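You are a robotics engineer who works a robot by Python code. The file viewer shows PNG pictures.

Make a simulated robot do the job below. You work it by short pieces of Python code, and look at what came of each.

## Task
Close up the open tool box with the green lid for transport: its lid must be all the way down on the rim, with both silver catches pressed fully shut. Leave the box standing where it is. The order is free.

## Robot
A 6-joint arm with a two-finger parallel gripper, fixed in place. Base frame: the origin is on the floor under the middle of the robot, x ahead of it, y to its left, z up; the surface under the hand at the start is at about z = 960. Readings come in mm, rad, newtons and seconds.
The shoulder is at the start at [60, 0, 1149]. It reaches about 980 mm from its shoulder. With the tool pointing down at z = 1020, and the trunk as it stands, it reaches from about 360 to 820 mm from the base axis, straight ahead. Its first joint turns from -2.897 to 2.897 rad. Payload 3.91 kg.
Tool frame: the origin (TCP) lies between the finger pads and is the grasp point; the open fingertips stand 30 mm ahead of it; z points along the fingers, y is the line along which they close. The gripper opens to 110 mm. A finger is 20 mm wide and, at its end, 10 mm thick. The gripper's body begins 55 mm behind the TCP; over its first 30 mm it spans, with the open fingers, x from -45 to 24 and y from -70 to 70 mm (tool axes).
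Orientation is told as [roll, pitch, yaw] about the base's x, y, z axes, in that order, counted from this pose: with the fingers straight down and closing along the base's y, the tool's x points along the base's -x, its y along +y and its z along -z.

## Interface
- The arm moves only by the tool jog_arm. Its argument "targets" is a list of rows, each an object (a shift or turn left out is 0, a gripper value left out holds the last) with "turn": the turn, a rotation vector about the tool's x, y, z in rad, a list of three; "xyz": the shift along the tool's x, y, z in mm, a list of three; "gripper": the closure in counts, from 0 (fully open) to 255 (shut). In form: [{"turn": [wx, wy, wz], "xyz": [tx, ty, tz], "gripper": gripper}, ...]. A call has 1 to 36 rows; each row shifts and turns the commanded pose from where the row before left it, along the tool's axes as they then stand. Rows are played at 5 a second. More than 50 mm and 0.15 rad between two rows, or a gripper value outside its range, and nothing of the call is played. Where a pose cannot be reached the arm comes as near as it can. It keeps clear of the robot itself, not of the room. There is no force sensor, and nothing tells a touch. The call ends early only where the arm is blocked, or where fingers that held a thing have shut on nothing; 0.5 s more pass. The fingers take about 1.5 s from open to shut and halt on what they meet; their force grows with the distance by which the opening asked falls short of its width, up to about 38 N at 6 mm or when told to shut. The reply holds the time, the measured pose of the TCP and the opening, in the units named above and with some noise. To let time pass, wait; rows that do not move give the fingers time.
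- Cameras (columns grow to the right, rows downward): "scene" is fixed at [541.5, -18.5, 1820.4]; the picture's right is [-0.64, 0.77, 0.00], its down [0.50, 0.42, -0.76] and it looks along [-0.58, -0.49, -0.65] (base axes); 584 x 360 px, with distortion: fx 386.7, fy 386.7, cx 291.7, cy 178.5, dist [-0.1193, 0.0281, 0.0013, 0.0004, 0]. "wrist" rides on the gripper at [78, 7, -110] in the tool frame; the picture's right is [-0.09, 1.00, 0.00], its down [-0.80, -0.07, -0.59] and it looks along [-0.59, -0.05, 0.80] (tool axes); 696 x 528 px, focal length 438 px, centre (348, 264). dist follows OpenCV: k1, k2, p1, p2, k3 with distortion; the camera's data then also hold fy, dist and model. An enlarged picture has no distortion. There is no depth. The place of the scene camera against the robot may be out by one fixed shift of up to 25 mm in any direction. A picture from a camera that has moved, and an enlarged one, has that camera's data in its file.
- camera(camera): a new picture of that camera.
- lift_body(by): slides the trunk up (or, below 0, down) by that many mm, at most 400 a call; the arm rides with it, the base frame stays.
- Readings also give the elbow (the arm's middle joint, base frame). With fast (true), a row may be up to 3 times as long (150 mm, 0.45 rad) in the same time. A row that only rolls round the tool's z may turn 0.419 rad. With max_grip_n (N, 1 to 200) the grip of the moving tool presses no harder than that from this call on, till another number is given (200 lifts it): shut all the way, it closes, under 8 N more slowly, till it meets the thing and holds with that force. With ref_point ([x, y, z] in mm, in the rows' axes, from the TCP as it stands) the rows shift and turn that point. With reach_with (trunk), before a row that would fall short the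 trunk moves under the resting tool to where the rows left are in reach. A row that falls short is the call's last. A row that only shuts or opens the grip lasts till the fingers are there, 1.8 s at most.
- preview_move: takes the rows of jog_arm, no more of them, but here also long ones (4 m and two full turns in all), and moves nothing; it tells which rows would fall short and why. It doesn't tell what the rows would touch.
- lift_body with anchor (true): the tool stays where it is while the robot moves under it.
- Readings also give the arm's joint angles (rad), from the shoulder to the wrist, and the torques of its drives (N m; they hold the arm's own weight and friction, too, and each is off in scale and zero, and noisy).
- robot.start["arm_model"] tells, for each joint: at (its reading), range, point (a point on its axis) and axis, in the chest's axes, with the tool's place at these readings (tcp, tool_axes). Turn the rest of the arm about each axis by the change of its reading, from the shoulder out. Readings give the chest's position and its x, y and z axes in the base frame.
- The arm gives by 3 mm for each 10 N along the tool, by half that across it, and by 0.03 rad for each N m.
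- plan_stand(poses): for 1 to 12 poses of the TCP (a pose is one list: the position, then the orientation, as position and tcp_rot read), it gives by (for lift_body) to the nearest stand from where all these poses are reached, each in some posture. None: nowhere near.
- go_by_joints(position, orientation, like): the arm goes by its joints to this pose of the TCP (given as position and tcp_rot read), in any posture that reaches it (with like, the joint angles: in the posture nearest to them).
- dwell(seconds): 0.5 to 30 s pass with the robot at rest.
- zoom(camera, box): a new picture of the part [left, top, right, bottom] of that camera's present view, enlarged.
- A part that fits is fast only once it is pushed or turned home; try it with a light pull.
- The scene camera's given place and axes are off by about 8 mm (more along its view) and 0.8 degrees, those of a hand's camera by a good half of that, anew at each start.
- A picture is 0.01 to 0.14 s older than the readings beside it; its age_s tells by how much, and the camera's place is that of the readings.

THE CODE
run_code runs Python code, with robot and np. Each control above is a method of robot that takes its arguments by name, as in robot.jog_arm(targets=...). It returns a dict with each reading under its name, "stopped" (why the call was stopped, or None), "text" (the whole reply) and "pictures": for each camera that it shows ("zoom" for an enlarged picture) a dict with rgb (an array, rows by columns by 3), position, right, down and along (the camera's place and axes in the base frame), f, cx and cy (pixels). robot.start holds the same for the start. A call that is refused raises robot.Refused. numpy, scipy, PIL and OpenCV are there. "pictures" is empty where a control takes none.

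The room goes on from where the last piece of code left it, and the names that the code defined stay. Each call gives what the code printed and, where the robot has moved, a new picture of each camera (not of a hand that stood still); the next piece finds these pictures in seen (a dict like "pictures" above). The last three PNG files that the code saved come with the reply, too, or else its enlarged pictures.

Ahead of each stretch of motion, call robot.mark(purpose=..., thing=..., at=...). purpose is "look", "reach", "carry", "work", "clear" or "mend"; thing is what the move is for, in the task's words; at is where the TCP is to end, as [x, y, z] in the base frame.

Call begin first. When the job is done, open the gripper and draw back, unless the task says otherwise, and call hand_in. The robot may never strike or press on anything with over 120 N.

Request:
begin()

```text
The code runs in /workdir/runs/start0.
time_s: 0.0
position: [-15.2, -351.5, 1479.2]
tcp_rot: [0.0, 0.0, -0.001]
gripper_width: 109.9
joint angles: [1.784, -0.063, 0.0, 1.365, 0.0, 1.841, -1.784]
joint torques: [0.08, -7.87, -0.15, -8.19, 0.01, -0.02, 0.03]
elbow: [58.4, -12.9, 1549.5]
trunk travel left (down, up): [-574.0, 36.0]
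chest position: [-0.6, -0.5, 1148.9]
chest axes: [[1.0, 0.0004, 0.0001], [-0.0004, 1.0, 0.0], [-0.0001, 0.0, 1.0]]
at 0 s; pictures: scene, wrist
```

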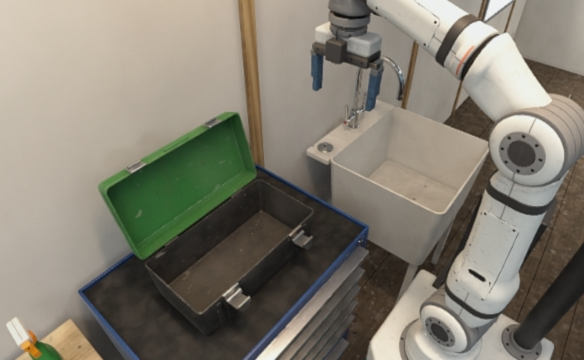

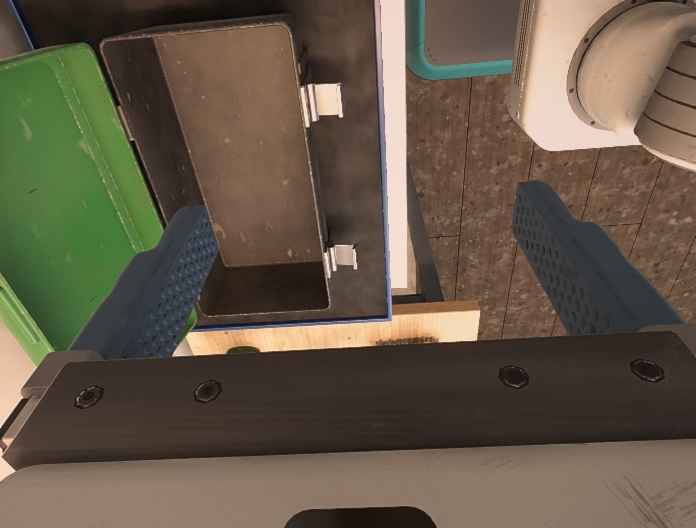

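```python
s=robot.start
print(s.keys())
print(s['arm_model'])
for k,p in s['pictures'].items():
    print(k,{a:b for a,b in p.items() if a!='rgb'})
from PIL import Image
z=robot.zoom(camera='scene',box=[70,90,370,360])
p=z['pictures']['zoom']; print({a:b for a,b in p.items() if a!='rgb'}, p['rgb'].shape)
zs0=p
z=robot.zoom(camera='wrist',box=[0,0,420,370])
zw0=z['pictures']['zoom']; print({a:b for a,b in zw0.items() if a!='rgb'}, zw0['rgb'].shape)
```

```text
dict_keys(['stopped', 'text', 'time_s', 'position', 'tcp_rot', 'gripper_width', 'joint angles', 'joint torques', 'elbow', 'trunk travel left (down, up)', 'chest position', 'chest axes', 'pictures', 'arm_model'])
{'at': [1.78408, -0.06318, 0.0, 1.36397, 0.0, 1.8408, -1.78442], 'range': [[-2.86234, 2.86234], [-1.46608, 2.05949], [0.0, 0.0], [0.03491, 2.56563], [-2.86234, 2.86234], [-2.00713, 2.00713], [-3.00197, 3.00197]], 'point': [[60.1, 0.0, -159.9], [60.1, 0.0, 0.1], [61.7, 7.4, 119.9], [57.5, -12.2, 401.7], [35.5, -113.8, 469.8], [-15.9, -350.8, 536.9], [-15.9, -350.8, 466.9]], 'axis': [[-0.0001, 0.0, -1.0], [0.9773, -0.2117, -0.0001], [0.0, 0.0, 0.0], [0.9773, -0.2117, -0.0001], [-0.204, -0.9419, 0.2667], [0.9773, -0.2117, -0.0001], [-0.0001, 0.0, -1.0]], 'slides': [False, False, False, False, False, False, False], 'tcp': [-15.9, -350.8, 331.9], 'tool_axes': [[-1.0, -0.0004, 0.0001], [-0.0004, 1.0, 0.0], [-0.0001, 0.0, -1.0]]}
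scene {'position': array([ 541.5,  -18.5, 1820.4]), 'right': array([-0.6404,  0.768 ,  0.    ]), 'down': array([ 0.5012,  0.4179, -0.7577]), 'along': array([-0.582 , -0.4853, -0.6526]), 'f': 386.7, 'cx': 291.7, 'cy': 178.5, 'fy': 386.7, 'dist': array([-0.1193,  0.0281,  0.0013,  0.0004,  0.    ]), 'model': 'radial', 'age_s': 0.117}
wrist {'position': array([ -94.1, -345.3, 1590.2]), 'right': array([0.0878, 0.9961, 0.0024]), 'down': array([ 0.8012, -0.072 ,  0.594 ]), 'along': array([ 0.5919, -0.0503, -0.8045]), 'f': 438.4, 'cx': 348.0, 'cy': 264.0, 'age_s': 0.129}
{'position': array([ 541.5,  -18.5, 1820.4]), 'right': array([-0.6404,  0.768 ,  0.    ]), 'down': array([ 0.5012,  0.4179, -0.7577]), 'along': array([-0.582 , -0.4853, -0.6526]), 'f': 485.3, 'cx': 389.8, 'cy': 116.6, 'age_s': 0.117} (359, 584, 3)
{'position': array([ -94.1, -345.3, 1590.2]), 'right': array([0.0878, 0.9961, 0.0024]), 'down': array([ 0.8012, -0.072 ,  0.594 ]), 'along': array([ 0.5919, -0.0503, -0.8045]), 'f': 625.6, 'cx': 496.6, 'cy': 376.7, 'age_s': 0.129} (528, 696, 3)
at 0 s; pictures: 002_zoom.png, 003_zoom.png
```

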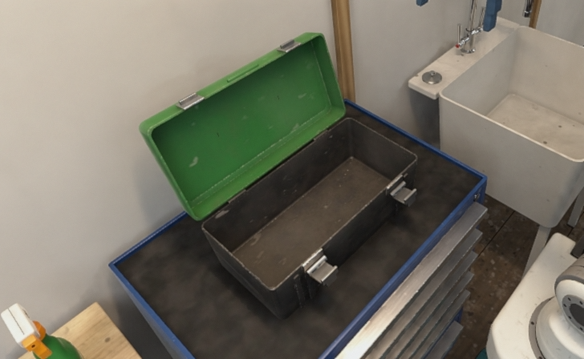

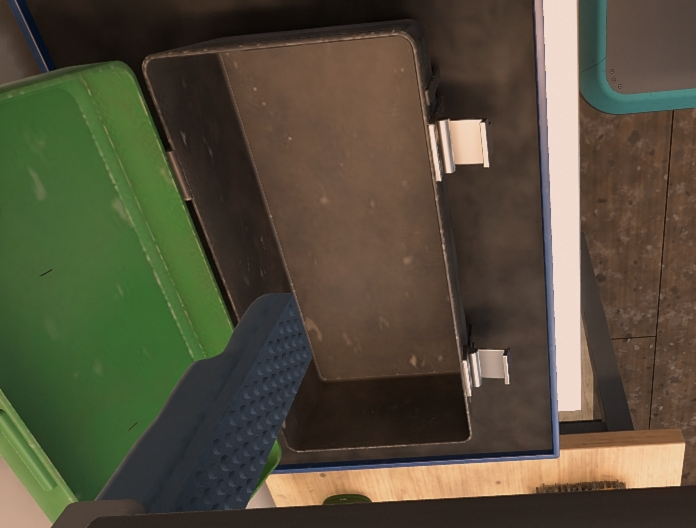

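```python
def Z(cam,box,name=None):
    z=robot.zoom(camera=cam,box=box)['pictures']['zoom']
    return z
zs1=Z('scene',[200,265,280,320])
zs2=Z('scene',[265,210,345,265])
zw1=Z('wrist',[270,60,370,140])
for z in (zs1,zs2,zw1): print(z['f'],z['cx'],z['cy'],z['rgb'].shape)
```

```text
2411.4 620.8 -542.2 (359, 584, 3)
2500.9 205.3 -204.1 (359, 584, 3)
2893.4 532.8 1346.4 (528, 696, 3)
at 0 s; pictures: 004_zoom.png, 005_zoom.png, 006_zoom.png
```

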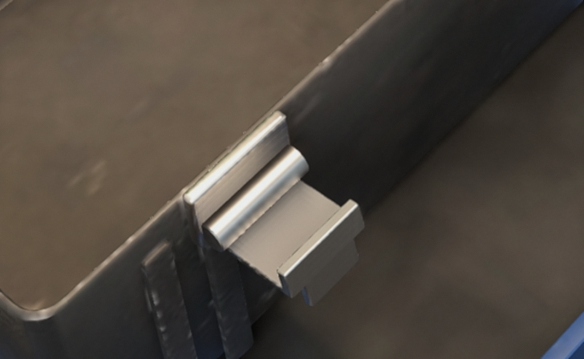

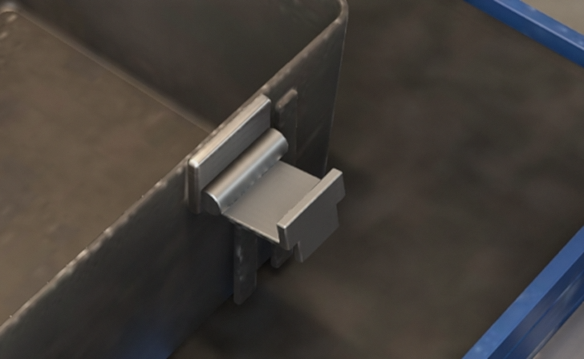

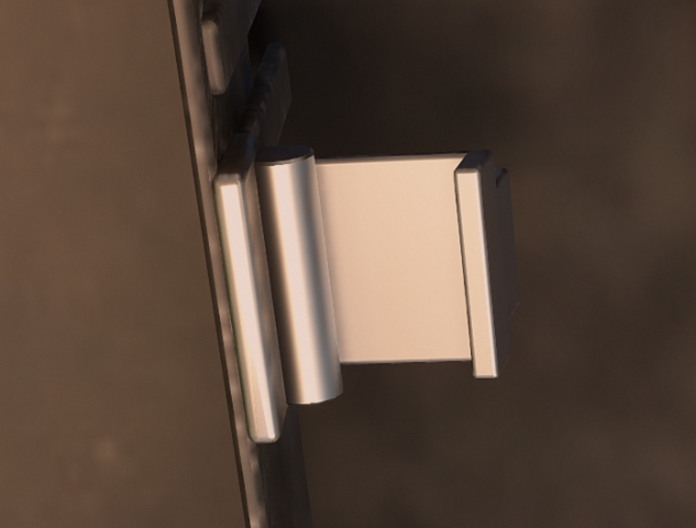

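```python
zs3=Z('scene',[85,100,275,270])
zs4=Z('scene',[130,165,330,345])
zw2=Z('wrist',[290,215,390,325])
for z in (zs3,zs4,zw2): print(z['f'],z['cx'],z['cy'],z['rgb'].shape)
```

```text
785.0 527.4 166.2 (359, 584, 3)
741.6 416.2 26.5 (359, 584, 3)
2104.3 386.4 235.2 (528, 696, 3)
at 0 s; pictures: 007_zoom.png, 008_zoom.png, 009_zoom.png
```

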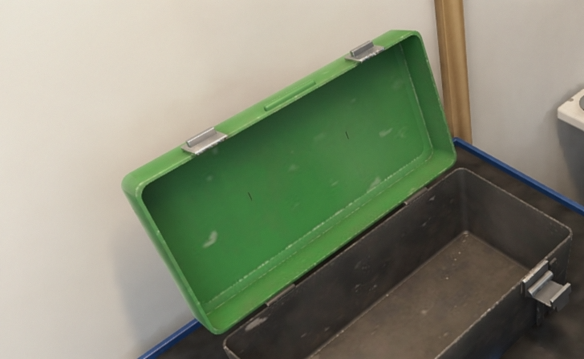

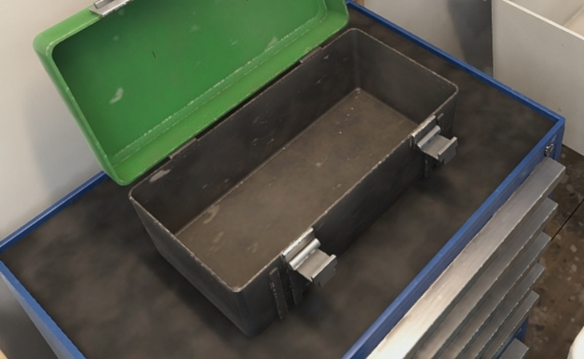

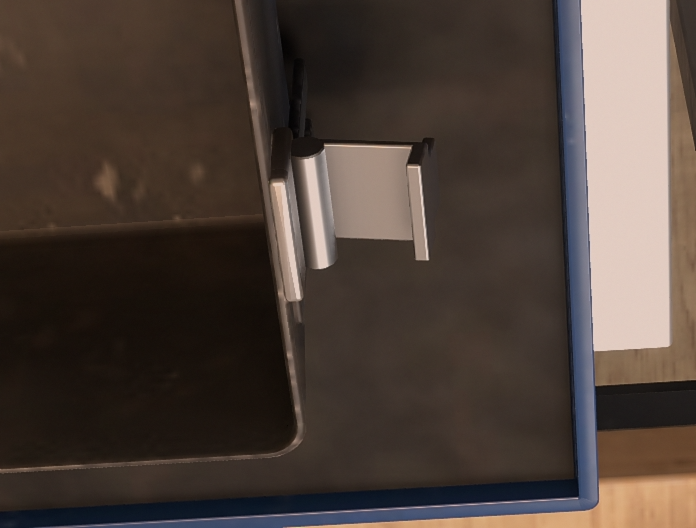

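```python
import cv2
np.set_printoptions(precision=1,suppress=True)
def ray(p,u,v):
    if 'dist' in p and p.get('dist') is not None:
        K=np.array([[p['f'],0,p['cx']],[0,p.get('fy',p['f']),p['cy']],[0,0,1]])
        x,y=cv2.undistortPoints(np.array([[[u,v]]],float),K,np.array(p['dist']))[0,0]
    else:
        x=(u-p['cx'])/p['f'];y=(v-p['cy'])/p['f']
    d=x*np.array(p['right'])+y*np.array(p['down'])+np.array(p['along'])
    return np.array(p['position'],float),d/np.linalg.norm(d)
def tri(*obs):
    A=np.zeros((3,3));b=np.zeros(3);R=[]
    for p,u,v in obs:
        o,d=ray(p,u,v);M=np.eye(3)-np.outer(d,d);A+=M;b+=M@o;R.append((o,M))
    X=np.linalg.solve(A,b)
    return X,[round(float(np.linalg.norm(M@(X-o))),1) for o,M in R]
def onz(p,u,v,z):
    o,d=ray(p,u,v);return o+d*(z-o[2])/d[2]
def proj(p,X):
    X=np.array(X,float)-p['position']
    c=np.array([X@p['right'],X@p['down'],X@p['along']])
    x,y=c[0]/c[2],c[1]/c[2]
    if p.get('dist') is not None:
        k1,k2,p1,p2,k3=p['dist'];r=x*x+y*y;s=1+k1*r+k2*r*r+k3*r**3
        x,y=x*s+2*p1*x*y+p2*(r+2*x*x),y*s+p1*(r+2*y*y)+2*p2*x*y
    return np.array([p['cx']+p['f']*x,p['cy']+p['f']*y])
pairs={'A hook -x':((zs2,338,172),(zw1,467,172)),'A hook +x':((zs2,281,226),(zw1,485,376)),
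'A plate -x':((zs2,267,97),(zw1,229,180)),'A plate +x':((zs2,194,162),(zw1,264,440)),
'B hook -x':((zs1,354,203),(zw2,414,166)),'B hook +x':((zs1,283,271),(zw2,422,259)),
'B plate -x':((zs1,281,113),(zw2,278,180)),'B plate +x':((zs1,188,198),(zw2,294,299)),
'rim front -x':((zs4,458,88),(zw0,410,35)),'rim back -x':((zs4,353,28),(zw0,146,60)),
'rim front +x':((zs4,237,291),(zw0,467,440)),'rim back +x':((zs4,130,192),(zw0,291,450)),
'floor back -x':((zs4,359,88),(zw0,219,48)),'floor back +x':((zs4,174,235),(zw0,320,380)),
}
for k,v in pairs.items(): print(k,*tri(*v))
```

```text
A hook -x [  32.4 -371.  1101.2] [5.8, 5.8]
A hook +x [  65.8 -371.5 1100.2] [6.0, 6.0]
A plate -x [  27.8 -408.7 1111.6] [6.2, 6.2]
A plate +x [  69.9 -409.4 1110.7] [6.4, 6.4]
B hook -x [ 249.1 -372.  1096.6] [6.4, 6.4]
B hook +x [ 282.3 -372.1 1096.7] [6.3, 6.3]
B plate -x [ 244.2 -410.5 1106.1] [6.9, 6.9]
B plate +x [ 287.2 -410.8 1105.7] [6.8, 6.8]
rim front -x [ -30.9 -414.6 1112.5] [7.0, 7.0]
rim back -x [ -30.9 -605.2 1108.1] [9.9, 9.9]
rim front +x [ 347.2 -418.6 1102.8] [5.2, 5.2]
rim back +x [ 346.5 -609.4 1103.2] [7.8, 7.8]
floor back -x [ -21.5 -593.3 1000.9] [8.2, 8.2]
floor back +x [ 323.4 -591.6 1009. ] [5.7, 5.7]
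at 0 s; pictures: none, as the robot has not moved
```

```python
zs5=Z('scene',[290,20,410,120])
from PIL import ImageDraw
def draw(p,pts,name,lines=(),scale=2):
    im=Image.fromarray(p['rgb']).resize((p['rgb'].shape[1]*scale,p['rgb'].shape[0]*scale),Image.LANCZOS);d=ImageDraw.Draw(im)
    for X in pts:
        u,v=(proj(p,X)+0.0)*scale;d.ellipse([u-2,v-2,u+2,v+2],outline='red')
    for a,b in lines:
        d.line([tuple(proj(p,a)*scale),tuple(proj(p,b)*scale)],fill='yellow')
    im.save(name)
P0=np.array(s['position'])
pts=[P0+[dx,dy,-30] for dx in(-10,10) for dy in(-65,-55,55,65)]
draw(zs5,pts,'a.png')
draw(s['pictures']['wrist'],pts,'b.png')
print([proj(zs5,x)*2 for x in pts])
```

```text
[array([370. , 535.8]), array([398. , 546.6]), array([730.9, 675.2]), array([763.7, 687.8]), array([328.1, 561.9]), array([356.2, 573.1]), array([691.6, 705.9]), array([724.6, 718.9])]
at 0 s; pictures: a.png, b.png
```

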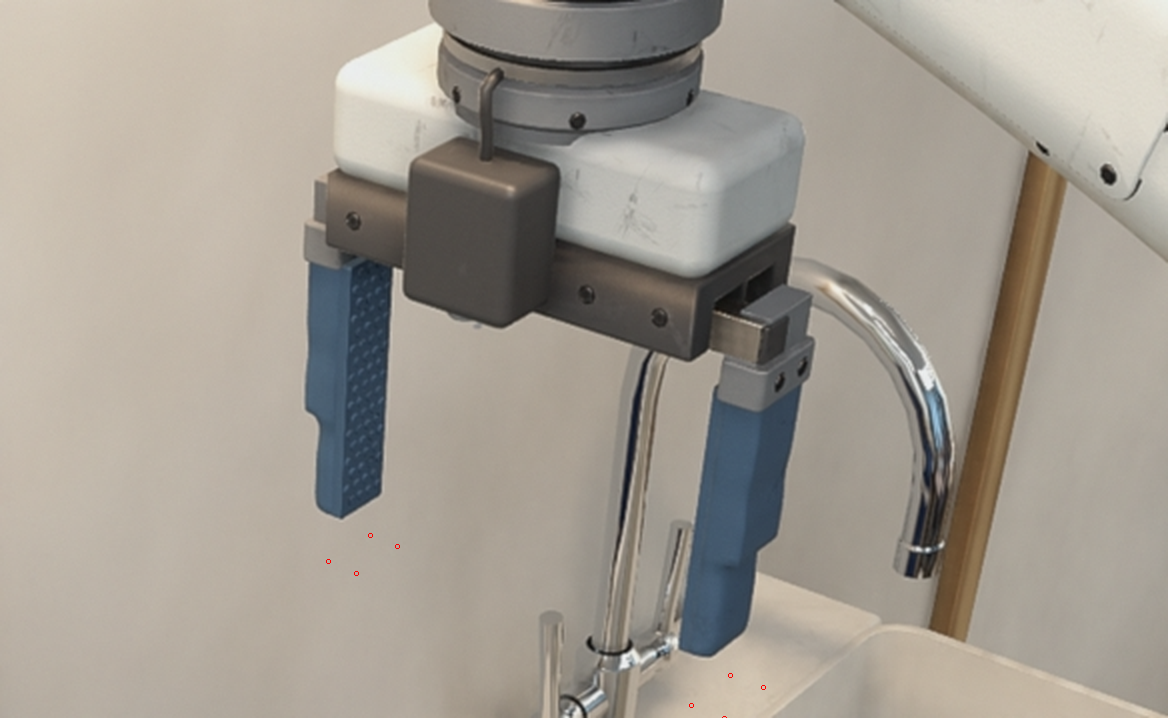

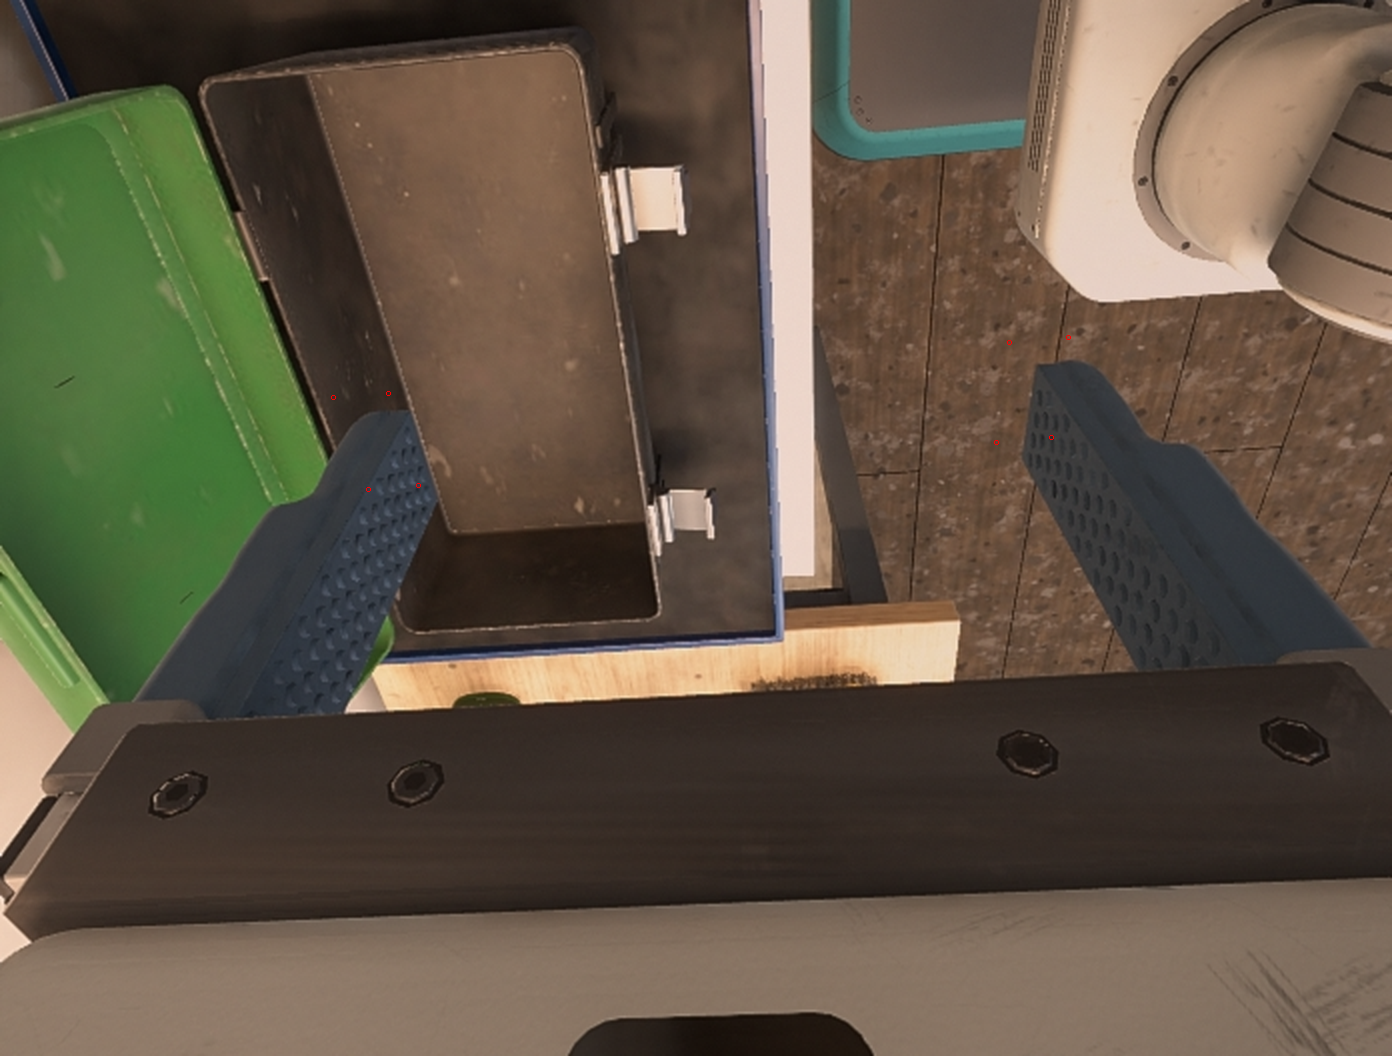

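```python
from scipy.spatial.transform import Rotation as Rot
from scipy.optimize import least_squares
R0=np.diag([-1.,1,-1])
def Rtool(rpy): return Rot.from_euler('xyz',rpy).as_matrix()@R0
def rpy_of(R): return Rot.from_matrix(R@R0.T).as_euler('xyz')
def is_scene(p): return abs(p['position'][2]-1820.4)<1 and abs(p['position'][0]-541.5)<1
def corr(p,th):
    t=th[:6] if is_scene(p) else th[6:12]
    C=np.array([p['right'],p['down'],p['along']]).T
    C2=C@Rot.from_rotvec(t[3:6]).as_matrix()
    q=dict(p);q['position']=np.array(p['position'])+C@t[:3];q['right'],q['down'],q['along']=C2.T
    return q
known=[(zs5,343/2,518/2,P0+[9.3,-55,-30]),(zs5,381/2,495/2,P0+[-9.3,-55,-30]),(zs5,679/2,649/2,P0+[9.3,55,-30])]
w0=s['pictures']['wrist']
known+=[(w0,205,205,P0+[-9.3,-55,-30]),(w0,218.5,248.5,P0+[9.3,-55,-30]),(w0,518,182.5,P0+[-9.3,55,-30]),(w0,511.5,229,P0+[9.3,55,-30])]
feat={k:list(v) for k,v in pairs.items()}
sig={k:(0.5 if k[0] in 'AB' else 2.5) for k in feat}
level=[['A plate -x','A plate +x','B plate -x','B plate +x'],['rim front -x','rim back -x','rim front +x','rim back +x']]
def BA():
    names=list(feat)
    def res(x):
        th=x[:12];X=dict(zip(names,x[12:].reshape(-1,3)));r=[]
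        r+=list(th[:3]/12)+list(th[3:6]/0.009)+list(th[6:9]/3.5)+list(th[9:12]/0.005)
        def e(p,u,v,Y,sg):
            q=corr(p,th);d=(Y-q['position'])@q['along']
            return list((proj(q,Y)-[u,v])*d/p['f']/sg)
        for p,u,v,Y in known: r+=e(p,u,v,Y,0.8)
        for k in names:
            for p,u,v in feat[k]: r+=e(p,u,v,X[k],sig.get(k,0.7))
        for g in level:
            zs=np.array([X[k][2] for k in g]); r+=list((zs-zs.mean())/0.5)
        return np.array(r)
    x0=np.r_[np.zeros(12),np.concatenate([tri(*feat[k])[0] for k in names])]
    o=least_squares(res,x0,x_scale=np.r_[[1]*3,[1e-3]*3,[1]*3,[1e-3]*3,np.ones(len(x0)-12)])
    th=o.x[:12];X=dict(zip(names,o.x[12:].reshape(-1,3)))
    print('cost',o.cost,'scene',th[:3],np.degrees(th[3:6]).round(2).tolist(),'wrist',th[6:9],np.degrees(th[9:]).round(2).tolist())
    cov=np.linalg.inv(o.jac.T@o.jac);sd=np.sqrt(np.diag(cov))[12:].reshape(-1,3)
    for k,d in zip(names,sd): print(k,X[k],d)
    return th,X
th,X=BA()
def onx(p,u,v,x):
    o,d=ray(p,u,v);return o+d*(x-o[0])/d[0]
def ony(p,u,v,y):
    o,d=ray(p,u,v);return o+d*(y-o[1])/d[1]
zs6=Z('scene',[90,140,180,200])
zs7=Z('scene',[170,100,260,160])
zw3=Z('wrist',[0,30,200,370])
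```

```text
cost 4.969738746131471 scene [3.8 9.1 4.3] [-0.38, 0.07, 0.04] wrist [-3.8 -3.1  1. ] [-0.02, -0.11, -0.18]
A hook -x [  32.2 -371.6 1080.4] [1.6 1.6 4. ]
A hook +x [  66.4 -371.9 1080.5] [1.7 1.6 3.9]
A plate -x [  27.3 -410.2 1091.1] [1.5 1.7 3.9]
A plate +x [  70.5 -410.6 1091.2] [1.6 1.7 3.9]
B hook -x [ 252.3 -371.7 1081. ] [2.6 1.9 4. ]
B hook +x [ 285.8 -371.8 1081.7] [2.9 2.  4.1]
B plate -x [ 247.2 -410.7 1090.9] [2.6 2.  3.9]
B plate +x [ 290.6 -410.9 1091.1] [2.9 2.1 3.9]
rim front -x [ -33.3 -417.  1089.2] [2.4 2.5 4.6]
rim back -x [ -33.  -610.3 1089.2] [2.5 3.7 4.7]
rim front +x [ 350.9 -418.6 1089.2] [3.9 3.  4.6]
rim back +x [ 349.4 -611.9 1089.2] [4.  4.2 4.6]
floor back -x [ -23.7 -599.4  977.4] [2.8 4.5 7.9]
floor back +x [ 326.6 -594.3  993.3] [4.  4.5 6.8]
at 0 s; pictures: 011_zoom.png, 012_zoom.png, 013_zoom.png
```

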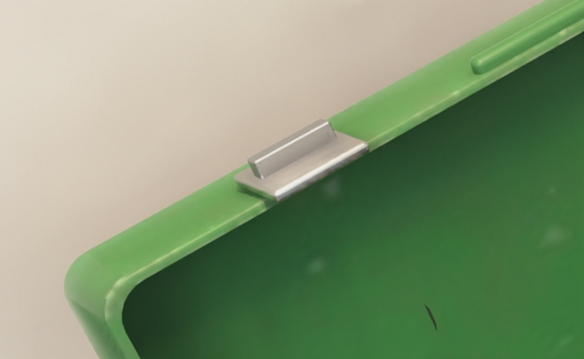

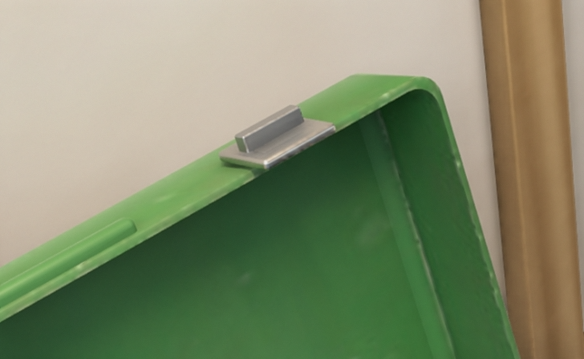

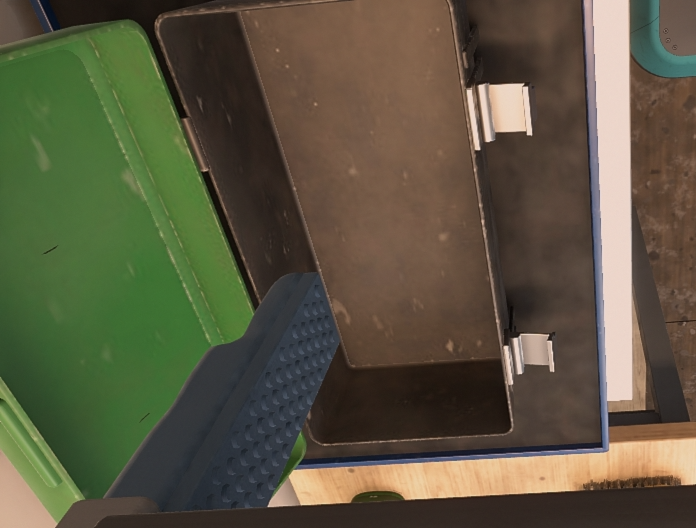

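```python
c=lambda p:corr(p,th)
print('keeper B rim +x',onx(c(zs6),277,199,290.5),'-x',onx(c(zs6),368,150,247.2))
print('keeper B plate top +x',onx(c(zs6),236,178,290.5), 'plate bottom outer',onx(c(zs6),276,194,290.5))
print('keeper B bar +x top',onx(c(zs6),248,160,284),onx(c(zs6),256,164,284),onx(c(zs6),261,178,284))
print('keeper A rim +x',onx(c(zs7),266,169,70.5),'-x',onx(c(zs7),335,131,27.3))
print('lid corner -x',onx(c(zs7),424,77,-28),onx(c(zs7),357,74,-28))
print('tab +x end',tri((c(zs6),474,68),(c(zw3),54,484)))
print('mark +x',tri((c(zs6),431,317),(c(zw3),145,417)))
print('mark -x',tri((c(zs3),347,134),(c(zw3),50,250)))
print('hinge -x',tri((c(zs3),428,187),(c(zw3),183,118)),tri((c(zs3),405,203),(c(zw3),205,170)))
print('cart corner front +x', onz(c(zw0),557,457,975))
print('cart back +x',onz(c(zs0),110,264,975),'cart back -x',onz(c(zs0),346,100,975),'cart front -x',onz(c(zs0),486,177,975))
zs8=Z('scene',[0,0,584,360])
zs9=Z('scene',[215,0,335,200])
zs10=Z('scene',[0,240,200,360])
```

```text
keeper B rim +x [ 290.5 -657.4 1298.6] -x [ 247.2 -671.2 1286.7]
keeper B plate top +x [ 290.5 -686.4 1292.8] plate bottom outer [ 290.5 -656.7 1301.3]
keeper B bar +x top [ 284.  -687.  1296.8] [ 284.  -681.2 1297.9] [ 284.  -681.4 1291.3]
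keeper A rim +x [  70.5 -660.2 1295.8] -x [  27.3 -667.2 1289.9]
lid corner -x [ -28.  -670.8 1288.9] [ -28.  -716.1 1272.8]
tab +x end (array([ 192.1, -681.8, 1287.9]), [0.2, 0.2])
mark +x (array([ 232.7, -695.1, 1176.3]), [0.4, 0.4])
mark -x (array([  84. , -694.4, 1178. ]), [1.0, 1.0])
hinge -x (array([  28.4, -614.8, 1094.5]), [0.6, 0.6]) (array([  68.1, -616.6, 1091.8]), [0.7, 0.7])
cart corner front +x [ 495.4 -319.4  975. ]
cart back +x [ 487.2 -765.3  975. ] cart back -x [-171.8 -761.7  975. ] cart front -x [-174.4 -321.9  975. ]
at 0 s; pictures: 014_zoom.png, 015_zoom.png, 016_zoom.png
```

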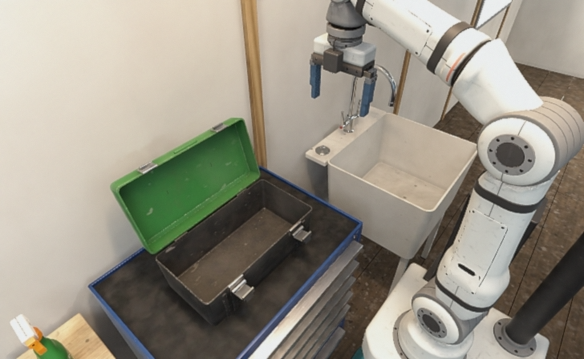

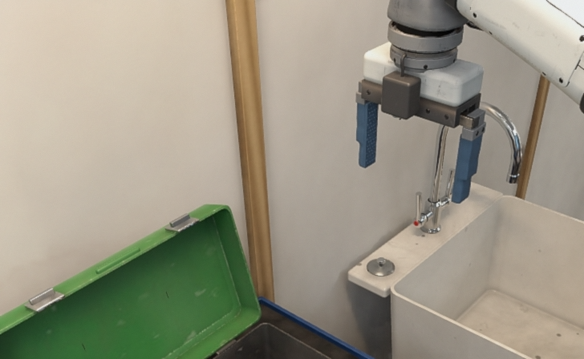

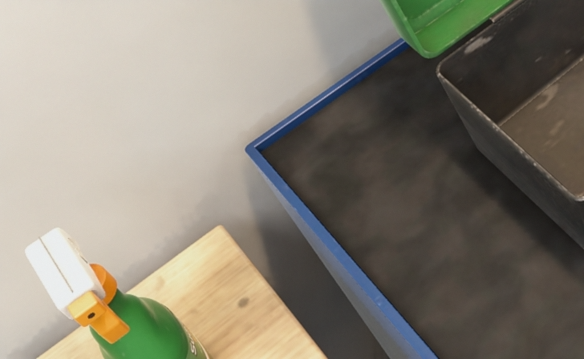

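```python
def sym(obs):
    # obs: (pic,u,v,xc,sign)
    def r(x): return np.concatenate([(proj(c(p),[xc+sg*x[0],x[1],x[2]])-[u,v])*700/p['f'] for p,u,v,xc,sg in obs])
    o=least_squares(r,[15,-390,1070]);return o.x,np.abs(o.fun).max().round(1)
xa,xb=49.1,268.9
for nm,a1,a2,b1,b2 in [('pivot',(211,202),(285,155),(213,237),(307,146)),('hooktop',(281,228),(467,170),(283,273),(414,165)),('hookbot',(285,249),(481,151),(291,296),(419,143)),('tabbot',(301,262),(503,168),(308,305),(429,138))]:
    print(nm,sym([(zs2,*a1,xa,1),(zw1,*a2,xa,-1)]),sym([(zs1,*b1,xb,1),(zw2,*b2,xb,-1)]))
am=s['arm_model']
def fk(q,cz=1148.9,allp=False):
    T=np.eye(4);P=[]
    for i in range(7):
        ax=np.array(am['axis'][i]);pt=np.array(am['point'][i])
        P.append(T[:3,:3]@pt+T[:3,3]+[0,0,cz])
        if np.linalg.norm(ax)<.5: continue
        R=Rot.from_rotvec(ax/np.linalg.norm(ax)*(q[i]-am['at'][i])).as_matrix();M=np.eye(4);M[:3,:3]=R;M[:3,3]=pt-R@pt;T=T@M
    p=T[:3,:3]@am['tcp']+T[:3,3]+[0,0,cz];R=T[:3,:3]@np.array(am['tool_axes']).T
    return (p,R,P) if allp else (p,R)
def ik(p,R,q0,cz):
    def r(q):
        a,B=fk(q,cz);return np.r_[a-p,200*Rot.from_matrix(B@R.T).as_rotvec(),0.05*(q-q0)]
    o=least_squares(r,q0);return o.x,np.linalg.norm(o.fun[:6])
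def Ra(al): # tool pointing toward -y and down, al degrees below level
    return Rot.from_euler('x',-(90-al),degrees=True).as_matrix()@R0
print(Ra(45))
np.set_printoptions(precision=2,suppress=True)
for cz in (1149,1049,1000,950):
    q=np.array(s['joint angles']);print(cz)
    for p,al in [((158,-660,1350),65),((158,-690,1290),65),((158,-560,1290),60),((158,-416,1150),48),((269,-355,1062),50),((269,-372,1115),50),((49,-355,1062),50),((49,-372,1115),50)]:
        q2,e=ik(np.array(p,float),Ra(al),q,cz)
        if e<1:q=q2
        print(p,al,q2,round(e,1))
```

```text
pivot (array([  20.8, -402.4, 1074.1]), np.float64(0.2)) (array([  20.5, -403. , 1072.8]), np.float64(0.5))
hooktop (array([  17. , -371.7, 1079.4]), np.float64(0.2)) (array([  17.1, -371.5, 1081.1]), np.float64(0.1))
hookbot (array([  17.3, -369.5, 1069.1]), np.float64(0.1)) (array([  16.6, -369.8, 1068.6]), np.float64(0.5))
tabbot (array([  11.4, -366.3, 1058.2]), np.float64(0.0)) (array([  12.4, -367.1, 1060.1]), np.float64(0.4))
[[-1.   0.   0. ]
 [ 0.   0.7 -0.7]
 [ 0.  -0.7 -0.7]]
1149
(158, -660, 1350) 65 [ 1.4   0.46  0.    1.09 -0.08  1.16 -1.39] 0.0
(158, -690, 1290) 65 [ 1.41  0.54 -0.    1.12 -0.08  1.05 -1.39] 0.0
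(158, -560, 1290) 60 [ 1.36  0.16 -0.    1.7  -0.15  0.77 -1.28] 0.0
(158, -416, 1150) 48 [ 1.23 -0.05 -0.    2.45 -1.42  0.23  0.1 ] 0.0
(269, -355, 1062) 50 [ 0.82  0.18 -0.    2.51 -1.77  0.46  0.84] 0.0
(269, -372, 1115) 50 [ 0.85  0.07 -0.    2.43 -1.4   0.44  0.4 ] 0.0
(49, -355, 1062) 50 [ 1.62  0.03 -0.    2.73 -3.25  0.31  1.63] 0.0
(49, -372, 1115) 50 [ 1.62 -0.11  0.    2.63 -3.52  0.08  1.91] 0.0
1049
(158, -660, 1350) 65 [ 1.4   0.59  0.    0.59 -0.07  1.53 -1.41] 0.0
(158, -690, 1290) 65 [ 1.41  0.61  0.    0.74 -0.07  1.37 -1.41] 0.0
(158, -560, 1290) 60 [ 1.36  0.15  0.    1.45 -0.12  1.03 -1.32] 0.0
(158, -416, 1150) 48 [ 1.23 -0.21  0.    2.29 -0.57  0.42 -0.79] 0.0
(269, -355, 1062) 50 [ 0.82 -0.06  0.    2.4  -1.11  0.51  0.1 ] 0.0
(269, -372, 1115) 50 [ 0.85 -0.11  0.    2.29 -0.87  0.58 -0.2 ] 0.0
(49, -355, 1062) 50 [ 1.62 -0.28  0.    2.6  -2.88 -0.12  1.27] 0.0
(49, -372, 1115) 50 [ 1.62 -0.32  0.    2.47 -3.04 -0.3   1.44] 0.0
1000
(158, -660, 1350) 65 [ 1.4   0.73  0.    0.2  -0.07  1.74 -1.43] 12.2
(158, -690, 1290) 65 [ 1.41  0.82 -0.    0.2  -0.07  1.7  -1.43] 0.6
(158, -560, 1290) 60 [ 1.36  0.17 -0.    1.29 -0.11  1.17 -1.34] 0.0
(158, -416, 1150) 48 [ 1.23 -0.25 -0.    2.18 -0.44  0.55 -0.94] 0.0
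(269, -355, 1062) 50 [ 0.82 -0.14 -0.    2.33 -0.89  0.6  -0.15] 0.0
(269, -372, 1115) 50 [ 0.85 -0.17 -0.    2.2  -0.73  0.69 -0.38] 0.0
(49, -355, 1062) 50 [ 1.62 -0.37 -0.    2.51  0.11  0.3  -1.71] 0.0
(49, -372, 1115) 50 [ 1.62 -0.38 -0.    2.36  0.07  0.46 -1.67] 0.0
950
(158, -660, 1350) 65 [ 1.4   0.68 -0.    0.2  -0.08  1.71 -1.44] 37.0
(158, -690, 1290) 65 [ 1.41  0.76 -0.    0.2  -0.07  1.67 -1.44] 23.0
(158, -560, 1290) 60 [ 1.36  0.21  0.    1.09 -0.11  1.33 -1.36] 0.0
(158, -416, 1150) 48 [ 1.23 -0.28  0.    2.07 -0.36  0.68 -1.03] 0.0
(269, -355, 1062) 50 [ 0.82 -0.2   0.    2.23 -0.74  0.71 -0.34] 0.0
(269, -372, 1115) 50 [ 0.85 -0.21  0.    2.09 -0.63  0.8  -0.51] 0.0
(49, -355, 1062) 50 [ 1.62 -0.43  0.    2.4   0.07  0.47 -1.67] 0.0
(49, -372, 1115) 50 [ 1.62 -0.41  0.    2.25  0.05  0.61 -1.65] 0.0
at 0 s; pictures: none, as the robot has not moved
```

```python
np.set_printoptions(precision=1,suppress=True)
cmd={'p':np.array(s['position'],float),'R':Rtool(s['tcp_rot']),'w':110.}
def cnt(w): return int(round(np.clip(255*(1-w/110),0,255)))
def rows_of(poses):
    p,R=cmd['p'],cmd['R'];rows=[]
    for P,Q,w in poses:
        P=np.array(P,float)
        rows.append({'xyz':(R.T@(P-p)).tolist(),'turn':Rot.from_matrix(R.T@Q).as_rotvec().tolist(),'gripper':cnt(w)});p,R=P,Q
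    return rows
def show(r):
    print('stopped',r['stopped'],'pos',r['position'],'rot',r['tcp_rot'],'w',r['gripper_width'],'| cmd',cmd['p'],rpy_of(cmd['R']).round(3).tolist())
    print(' q',list(r['joint angles']),'tau',list(r['joint torques']),'chest',r['chest position'])
def play(poses,**k):
    r=robot.jog_arm(targets=rows_of(poses),**k)
    cmd['p'],cmd['R'],cmd['w']=np.array(poses[-1][0],float),poses[-1][1],poses[-1][2]
    show(r)
    if r['stopped']: print(r['text'])
    return r
def line(P,Q,w,n,start=None,ease=True):
    p,R,w0_=start or (cmd['p'],cmd['R'],cmd['w']);p=np.array(p,float)
    rv=Rot.from_matrix(R.T@Q).as_rotvec();out=[]
    for i in range(1,n+1):
        t=i/n
        if ease:t=t*t*(3-2*t)
        out.append((p+(np.array(P)-p)*t,R@Rot.from_rotvec(rv*t).as_matrix(),w0_+(w-w0_)*t))
    return out
robot.mark(purpose='reach',thing='green lid of the tool box',at=[158,-665,1345])
r=robot.lift_body(by=-100);show(r)
cmd['p']=np.array(r['position'],float);cmd['R']=Rtool(r['tcp_rot'])
path=line([158,-665,1345],Ra(65),72,13)
pv=robot.preview_move(targets=rows_of(path));print(pv['text'])
```

```text
stopped None pos [-16.6, -350.6, 1380.7] rot [0.0, 0.0, 0.001] w 109.9 | cmd [ -15.2 -351.5 1479.2] [0.0, 0.0, -0.001]
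 q [1.784, -0.065, 0.0, 1.365, 0.0, 1.841, -1.785] tau [0.55, -7.28, -0.15, -7.9, -0.01, -0.07, -0.06] chest [-1.0, 0.2, 1048.5]
every row is in reach
at 2 s; pictures: scene, wrist
```

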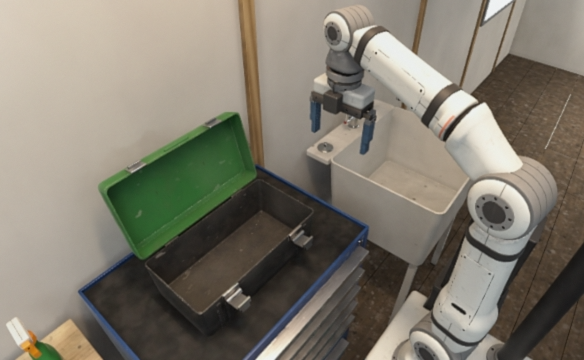

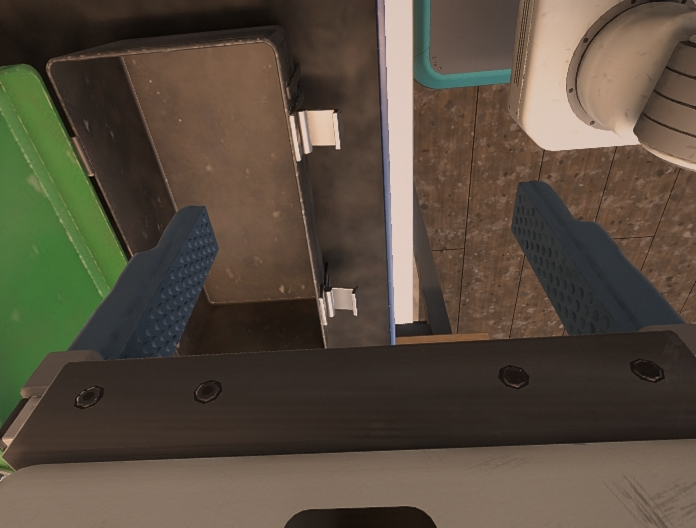

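```python
w1=seen['wrist']
zw4=Z('wrist',[270,90,370,170]);zw5=Z('wrist',[290,260,390,340]);zs11=Z('scene',[285,80,405,170])
Image.fromarray(zw4['rgb']).save('a.png');Image.fromarray(zw5['rgb']).save('b.png')
P1=np.array(r['position'])
draw(c(zs11),[P1+[dx,dy,-30] for dx in(-9.3,9.3) for dy in(-55,55)],'c.png')
r=play(path)
```

```text
stopped None pos [158.7, -666.6, 1343.6] rot [-0.439, 0.001, -0.002] w 72.1 | cmd [ 158. -665. 1345.] [-0.436, 0.0, 0.0]
 q [1.401, 0.597, 0.0, 0.599, -0.073, 1.511, -1.41] tau [0.56, -21.49, -0.03, -7.95, -0.08, -0.56, -0.01] chest [-1.0, 0.2, 1048.4]
at 5 s; pictures: scene, wrist, a.png, b.png, c.png
```

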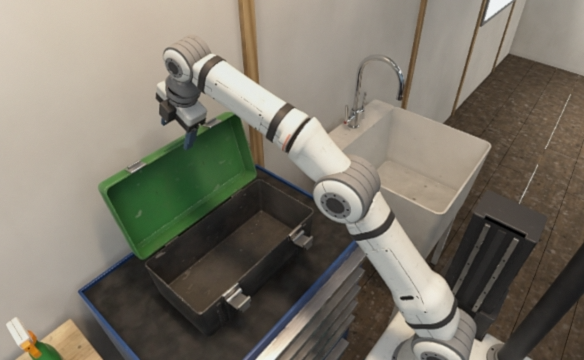

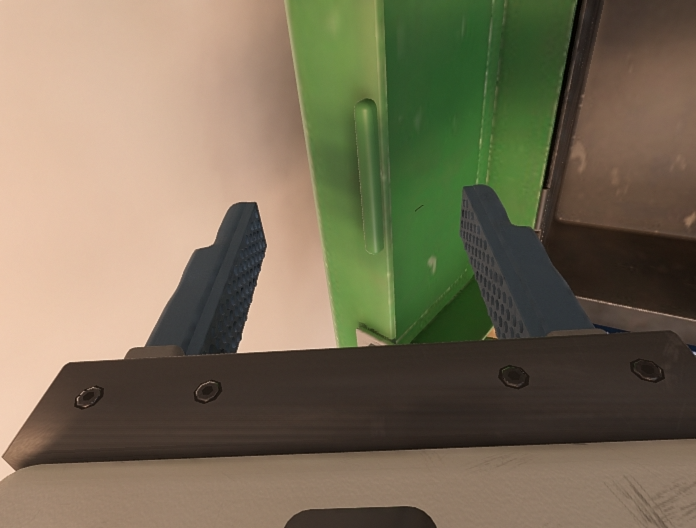

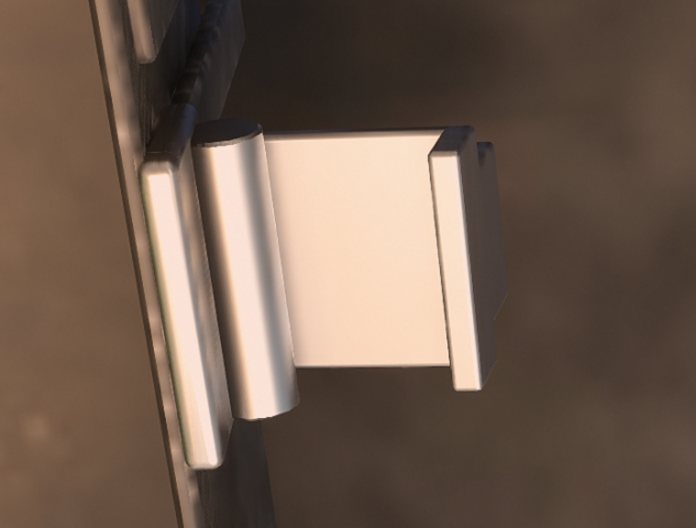

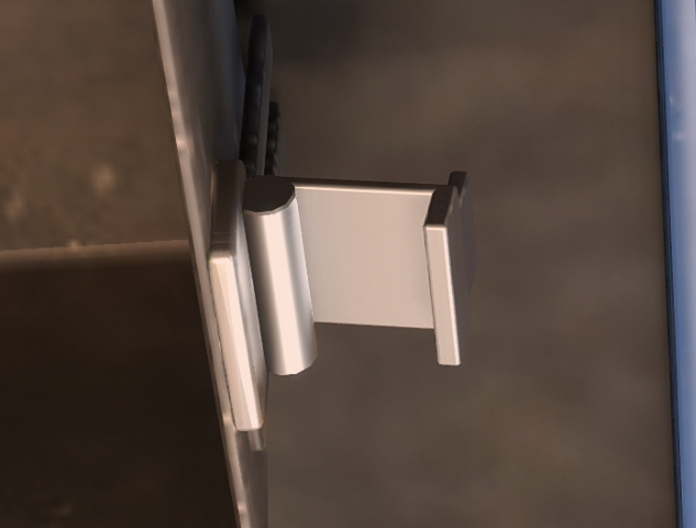

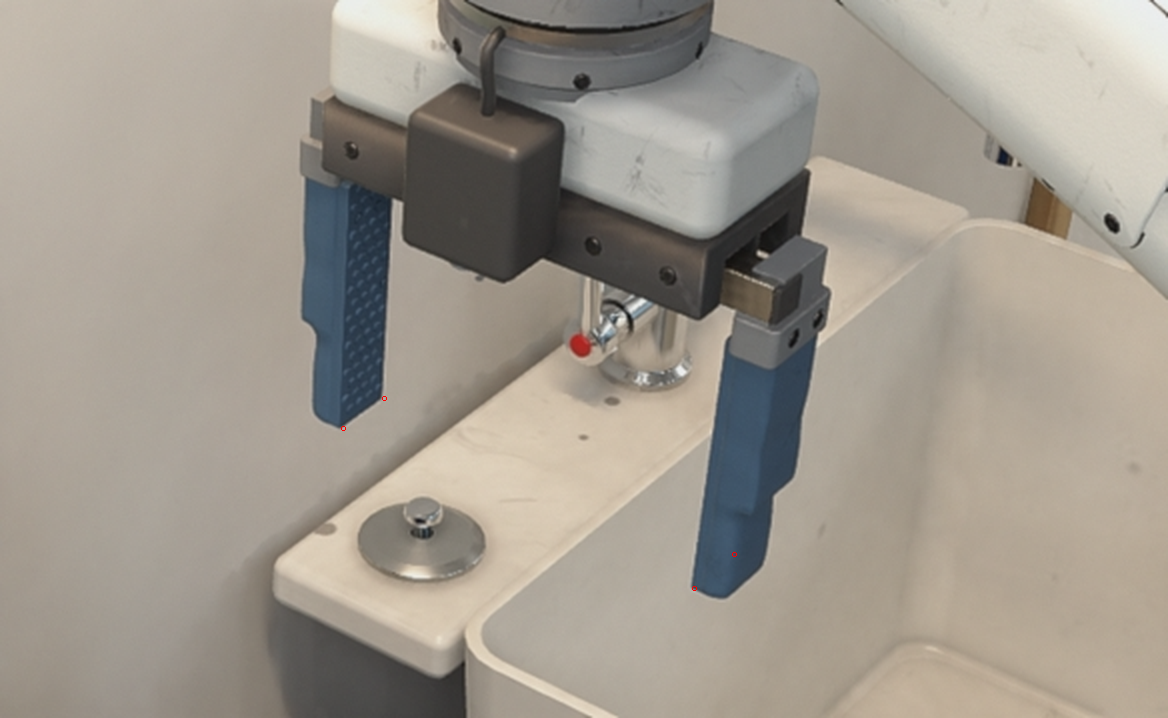

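```python
w2=seen['wrist'];r2=r
feat['A hook -x'].append((zw4,443,155));feat['A hook +x'].append((zw4,467,388))
feat['A plate -x'].append((zw4,158,168));feat['A plate +x'].append((zw4,204,466))
feat['B hook -x'].append((zw5,435,227));feat['B hook +x'].append((zw5,449,363))
feat['B plate -x'].append((zw5,221,254));feat['B plate +x'].append((zw5,247,428))
feat['tab +x']=[(zs6,474,66),(zw3,54,484),(w2,374,251)];sig['tab +x']=1.2
feat['tab -x']=[(zs7,132,224),(w2,366,101)];sig['tab -x']=1.2
feat['mark +x']=[(zs6,431,317),(zw3,145,417),(w2,419,208)]
th,X=BA()
for uv in [(383,0),(390,180),(396,335)]: print('rim',onz(c(w2),*uv,1290))
for uv in [(285,0),(312,180),(338,345)]: print('top',onz(c(w2),*uv,1278))
zw6=Z('wrist',[230,0,600,360])
zs12=Z('scene',[110,70,260,180])
zs13=Z('scene',[220,110,340,200])
```

```text
cost 16.093697691683854 scene [10.5  6.4 -8.9] [-0.78, -0.57, 0.05] wrist [-2.5 -2.  -0.3] [0.34, -0.48, -0.62]
A hook -x [  32.  -375.5 1067.9] [0.9 0.8 1.7]
A hook +x [  66.9 -375.5 1068.1] [0.9 0.8 1.6]
A plate -x [  27.3 -415.  1078.9] [0.8 0.8 1.5]
A plate +x [  71.5 -415.2 1079.2] [0.9 0.8 1.5]
B hook -x [ 256.8 -374.8 1068.3] [1.2 0.9 1.5]
B hook +x [ 291.1 -374.8 1069. ] [1.3 1.  1.5]
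B plate -x [ 251.9 -414.7 1078.8] [1.2 0.9 1.5]
B plate +x [ 296.3 -414.8 1078.9] [1.3 1.  1.5]
rim front -x [ -34.7 -422.3 1076.6] [2.  2.1 2.6]
rim back -x [ -33.6 -621.6 1076.6] [2.  2.5 2.6]
rim front +x [ 358.2 -422.7 1076.6] [2.4 2.2 2.6]
rim back +x [ 358.5 -621.6 1076.7] [2.4 2.6 2.6]
floor back -x [ -24.8 -612.7  958.2] [2.1 3.2 5.7]
floor back +x [ 335.4 -604.7  977.1] [2.5 2.9 4.5]
tab +x [ 197.4 -689.2 1285.2] [1.3 1.3 1.6]
tab -x [ 128.7 -688.5 1284.7] [1.1 1.7 2.1]
mark +x [ 239.4 -705.5 1168.6] [1.2 1.  1.8]
rim [  95.3 -677.9 1290. ]
rim [ 157.8 -677.6 1290. ]
rim [ 245.5 -677.2 1290. ]
top [  94.8 -722.9 1278. ]
top [ 169.1 -722.7 1278. ]
top [ 281.8 -721.5 1278. ]
at 5 s; pictures: 025_zoom.png, 026_zoom.png, 027_zoom.png
```

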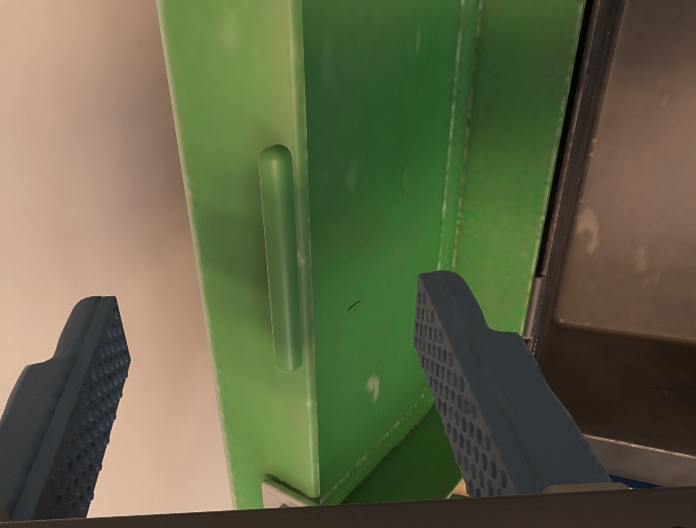

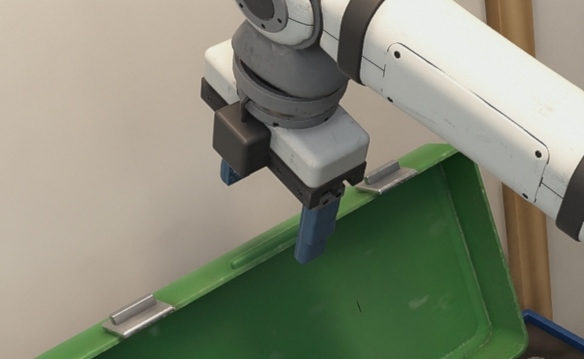

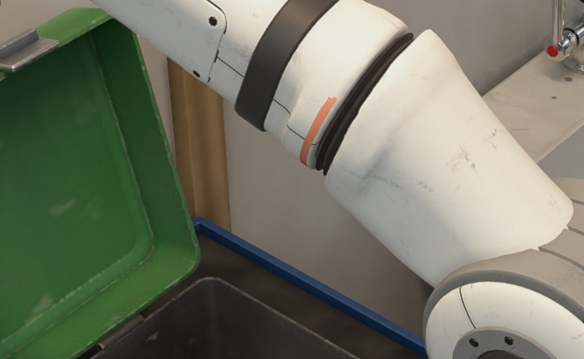

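```python
P2=np.array(r2['position']);R2=Rtool(r2['tcp_rot'])
known+=[(zs11,341/2,427/2,P1+[9.3,-55,-30]),(zs11,382/2,398/2,P1+[-9.3,-55,-30]),(zs11,694/2,588/2,P1+[9.3,55,-30])]
zs14=Z('scene',[145,105,225,155])
tips2=[P2+R2@[dx,dy,30] for dx in(-9.3,9.3) for dy in(-36,36)]
draw(c(zs14),tips2,'a.png')
draw(c(zw6),tips2,'b.png')
print(tips2)
for p in (w0,w1,zw4,zw5,w2,zw6): print(p['position'],p['along'].round(4).tolist(),p['right'].round(4).tolist())
def BA(pr=True):
    names=list(feat)
    keys=sorted({tuple(np.round(np.array(o[0]['position']),1)) for k in names for o in feat[k] if not is_scene(o[0])})
    nk=len(keys);off=12+6*nk
    def res(x,dbg=False):
        th=x[:12];D=dict(zip(keys,x[12:off].reshape(-1,6)));X=dict(zip(names,x[off:].reshape(-1,3)));r=[]
        r+=list(th[:3]/12)+list(th[3:6]/0.009)+list(th[6:9]/3.5)+list(th[9:12]/0.005)
        for d in D.values(): r+=list(d[:3]/0.7)+list(d[3:]/0.002)
        def e(p,u,v,Y,sg,noise=False):
            t=th.copy()
            if noise and not is_scene(p): t[6:]+=D[tuple(np.round(np.array(p['position']),1))]
            q=corr(p,t);d=(Y-q['position'])@q['along']
            return list((proj(q,Y)-[u,v])*d/p['f']/sg)
        for p,u,v,Y in known:
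            r+=e(p,u,v,Y,1.0 if is_scene(p) else 0.6)
            if dbg: print('known',is_scene(p),np.round(r[-2:],1))
        for k in names:
            for p,u,v in feat[k]:
                r+=e(p,u,v,X[k],sig.get(k,0.7),True)
                if dbg and np.abs(r[-2:]).max()>1.2: print(k,np.round(r[-2:],1))
        for g in level:
            zs=np.array([X[k][2] for k in g]); r+=list((zs-zs.mean())/0.5)
        return np.array(r)
    x0=np.r_[np.zeros(off),np.concatenate([tri(*feat[k])[0] for k in names])]
    o=least_squares(res,x0,x_scale=np.r_[([1]*3+[1e-3]*3)*(2+nk),np.ones(len(x0)-off)])
    th=o.x[:12];X=dict(zip(names,o.x[off:].reshape(-1,3)))
    print('cost',o.cost,'scene',th[:3],np.degrees(th[3:6]).round(2).tolist(),'wrist',th[6:9],np.degrees(th[9:]).round(2).tolist())
    cov=np.linalg.inv(o.jac.T@o.jac);sd=np.sqrt(np.diag(cov))[off:].reshape(-1,3)
    if pr:
        for k,d in zip(names,sd): print(k,X[k],d)
        res(o.x,True)
    return th,X
th,X=BA()
```

```text
[array([ 167.9, -712. , 1331.7]), array([ 168. , -646.8, 1301.1]), array([ 149.3, -711.9, 1331.8]), array([ 149.4, -646.7, 1301.2])]
[ -94.1 -345.3 1590.2] [0.5919, -0.0503, -0.8045] [0.0878, 0.9961, 0.0024]
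[ -94.2 -343.5 1490. ] [0.5917, -0.0529, -0.8044] [0.0873, 0.9962, -0.0013]
[ -94.2 -343.5 1490. ] [0.5917, -0.0529, -0.8044] [0.0873, 0.9962, -0.0013]
[ -94.2 -343.5 1490. ] [0.5917, -0.0529, -0.8044] [0.0873, 0.9962, -0.0013]
[  82.1 -612.9 1440.4] [0.5916, -0.3926, -0.7042] [0.0913, 0.9004, -0.4253]
[  82.1 -612.9 1440.4] [0.5916, -0.3926, -0.7042] [0.0913, 0.9004, -0.4253]
cost 14.607077652636923 scene [ 7.9  8.5 -2.8] [-0.48, -0.32, 0.22] wrist [-3.  -3.   0.3] [-0.01, -0.32, -0.37]
A hook -x [  32.5 -374.3 1075. ] [1.1 1.2 2.2]
A hook +x [  67.1 -374.5 1075.2] [1.1 1.2 2.1]
A plate -x [  27.7 -413.2 1086.1] [1.  1.1 2.2]
A plate +x [  71.3 -413.6 1086.3] [1.  1.1 2.1]
B hook -x [ 254.9 -374.2 1075.7] [1.4 1.3 2.3]
B hook +x [ 288.8 -374.3 1076.5] [1.5 1.4 2.3]
B plate -x [ 249.8 -413.6 1086. ] [1.3 1.3 2.2]
B plate +x [ 293.8 -413.8 1086.2] [1.5 1.3 2.2]
rim front -x [ -33.6 -420.2 1084.4] [2.1 2.2 3.1]
rim back -x [ -33.2 -616.5 1084.3] [2.1 2.8 3.2]
rim front +x [ 354.8 -421.7 1084.4] [2.5 2.4 3.1]
rim back +x [ 354.  -617.9 1084.4] [2.6 2.8 3.1]
floor back -x [ -23.9 -606.6  969.7] [2.3 3.6 6.2]
floor back +x [ 331.1 -600.6  987.2] [2.6 3.2 5.1]
tab +x [ 194.3 -686.1 1288.2] [1.5 1.5 1.9]
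tab -x [ 126.6 -684.9 1288.6] [1.2 1.9 2.4]
mark +x [ 236.  -701.4 1174. ] [1.4 1.5 2.3]
known True [-0.2  0.5]
known True [0.1 0.1]
known True [-1.  -0.1]
known False [0.4 0.5]
known False [ 0.4 -0.1]
known False [-0.6  0.1]
known False [-1.1 -0.4]
known True [1.3 0. ]
known True [ 1.4 -0.3]
known True [ 0.  -0.8]
at 5 s; pictures: a.png, b.png
```

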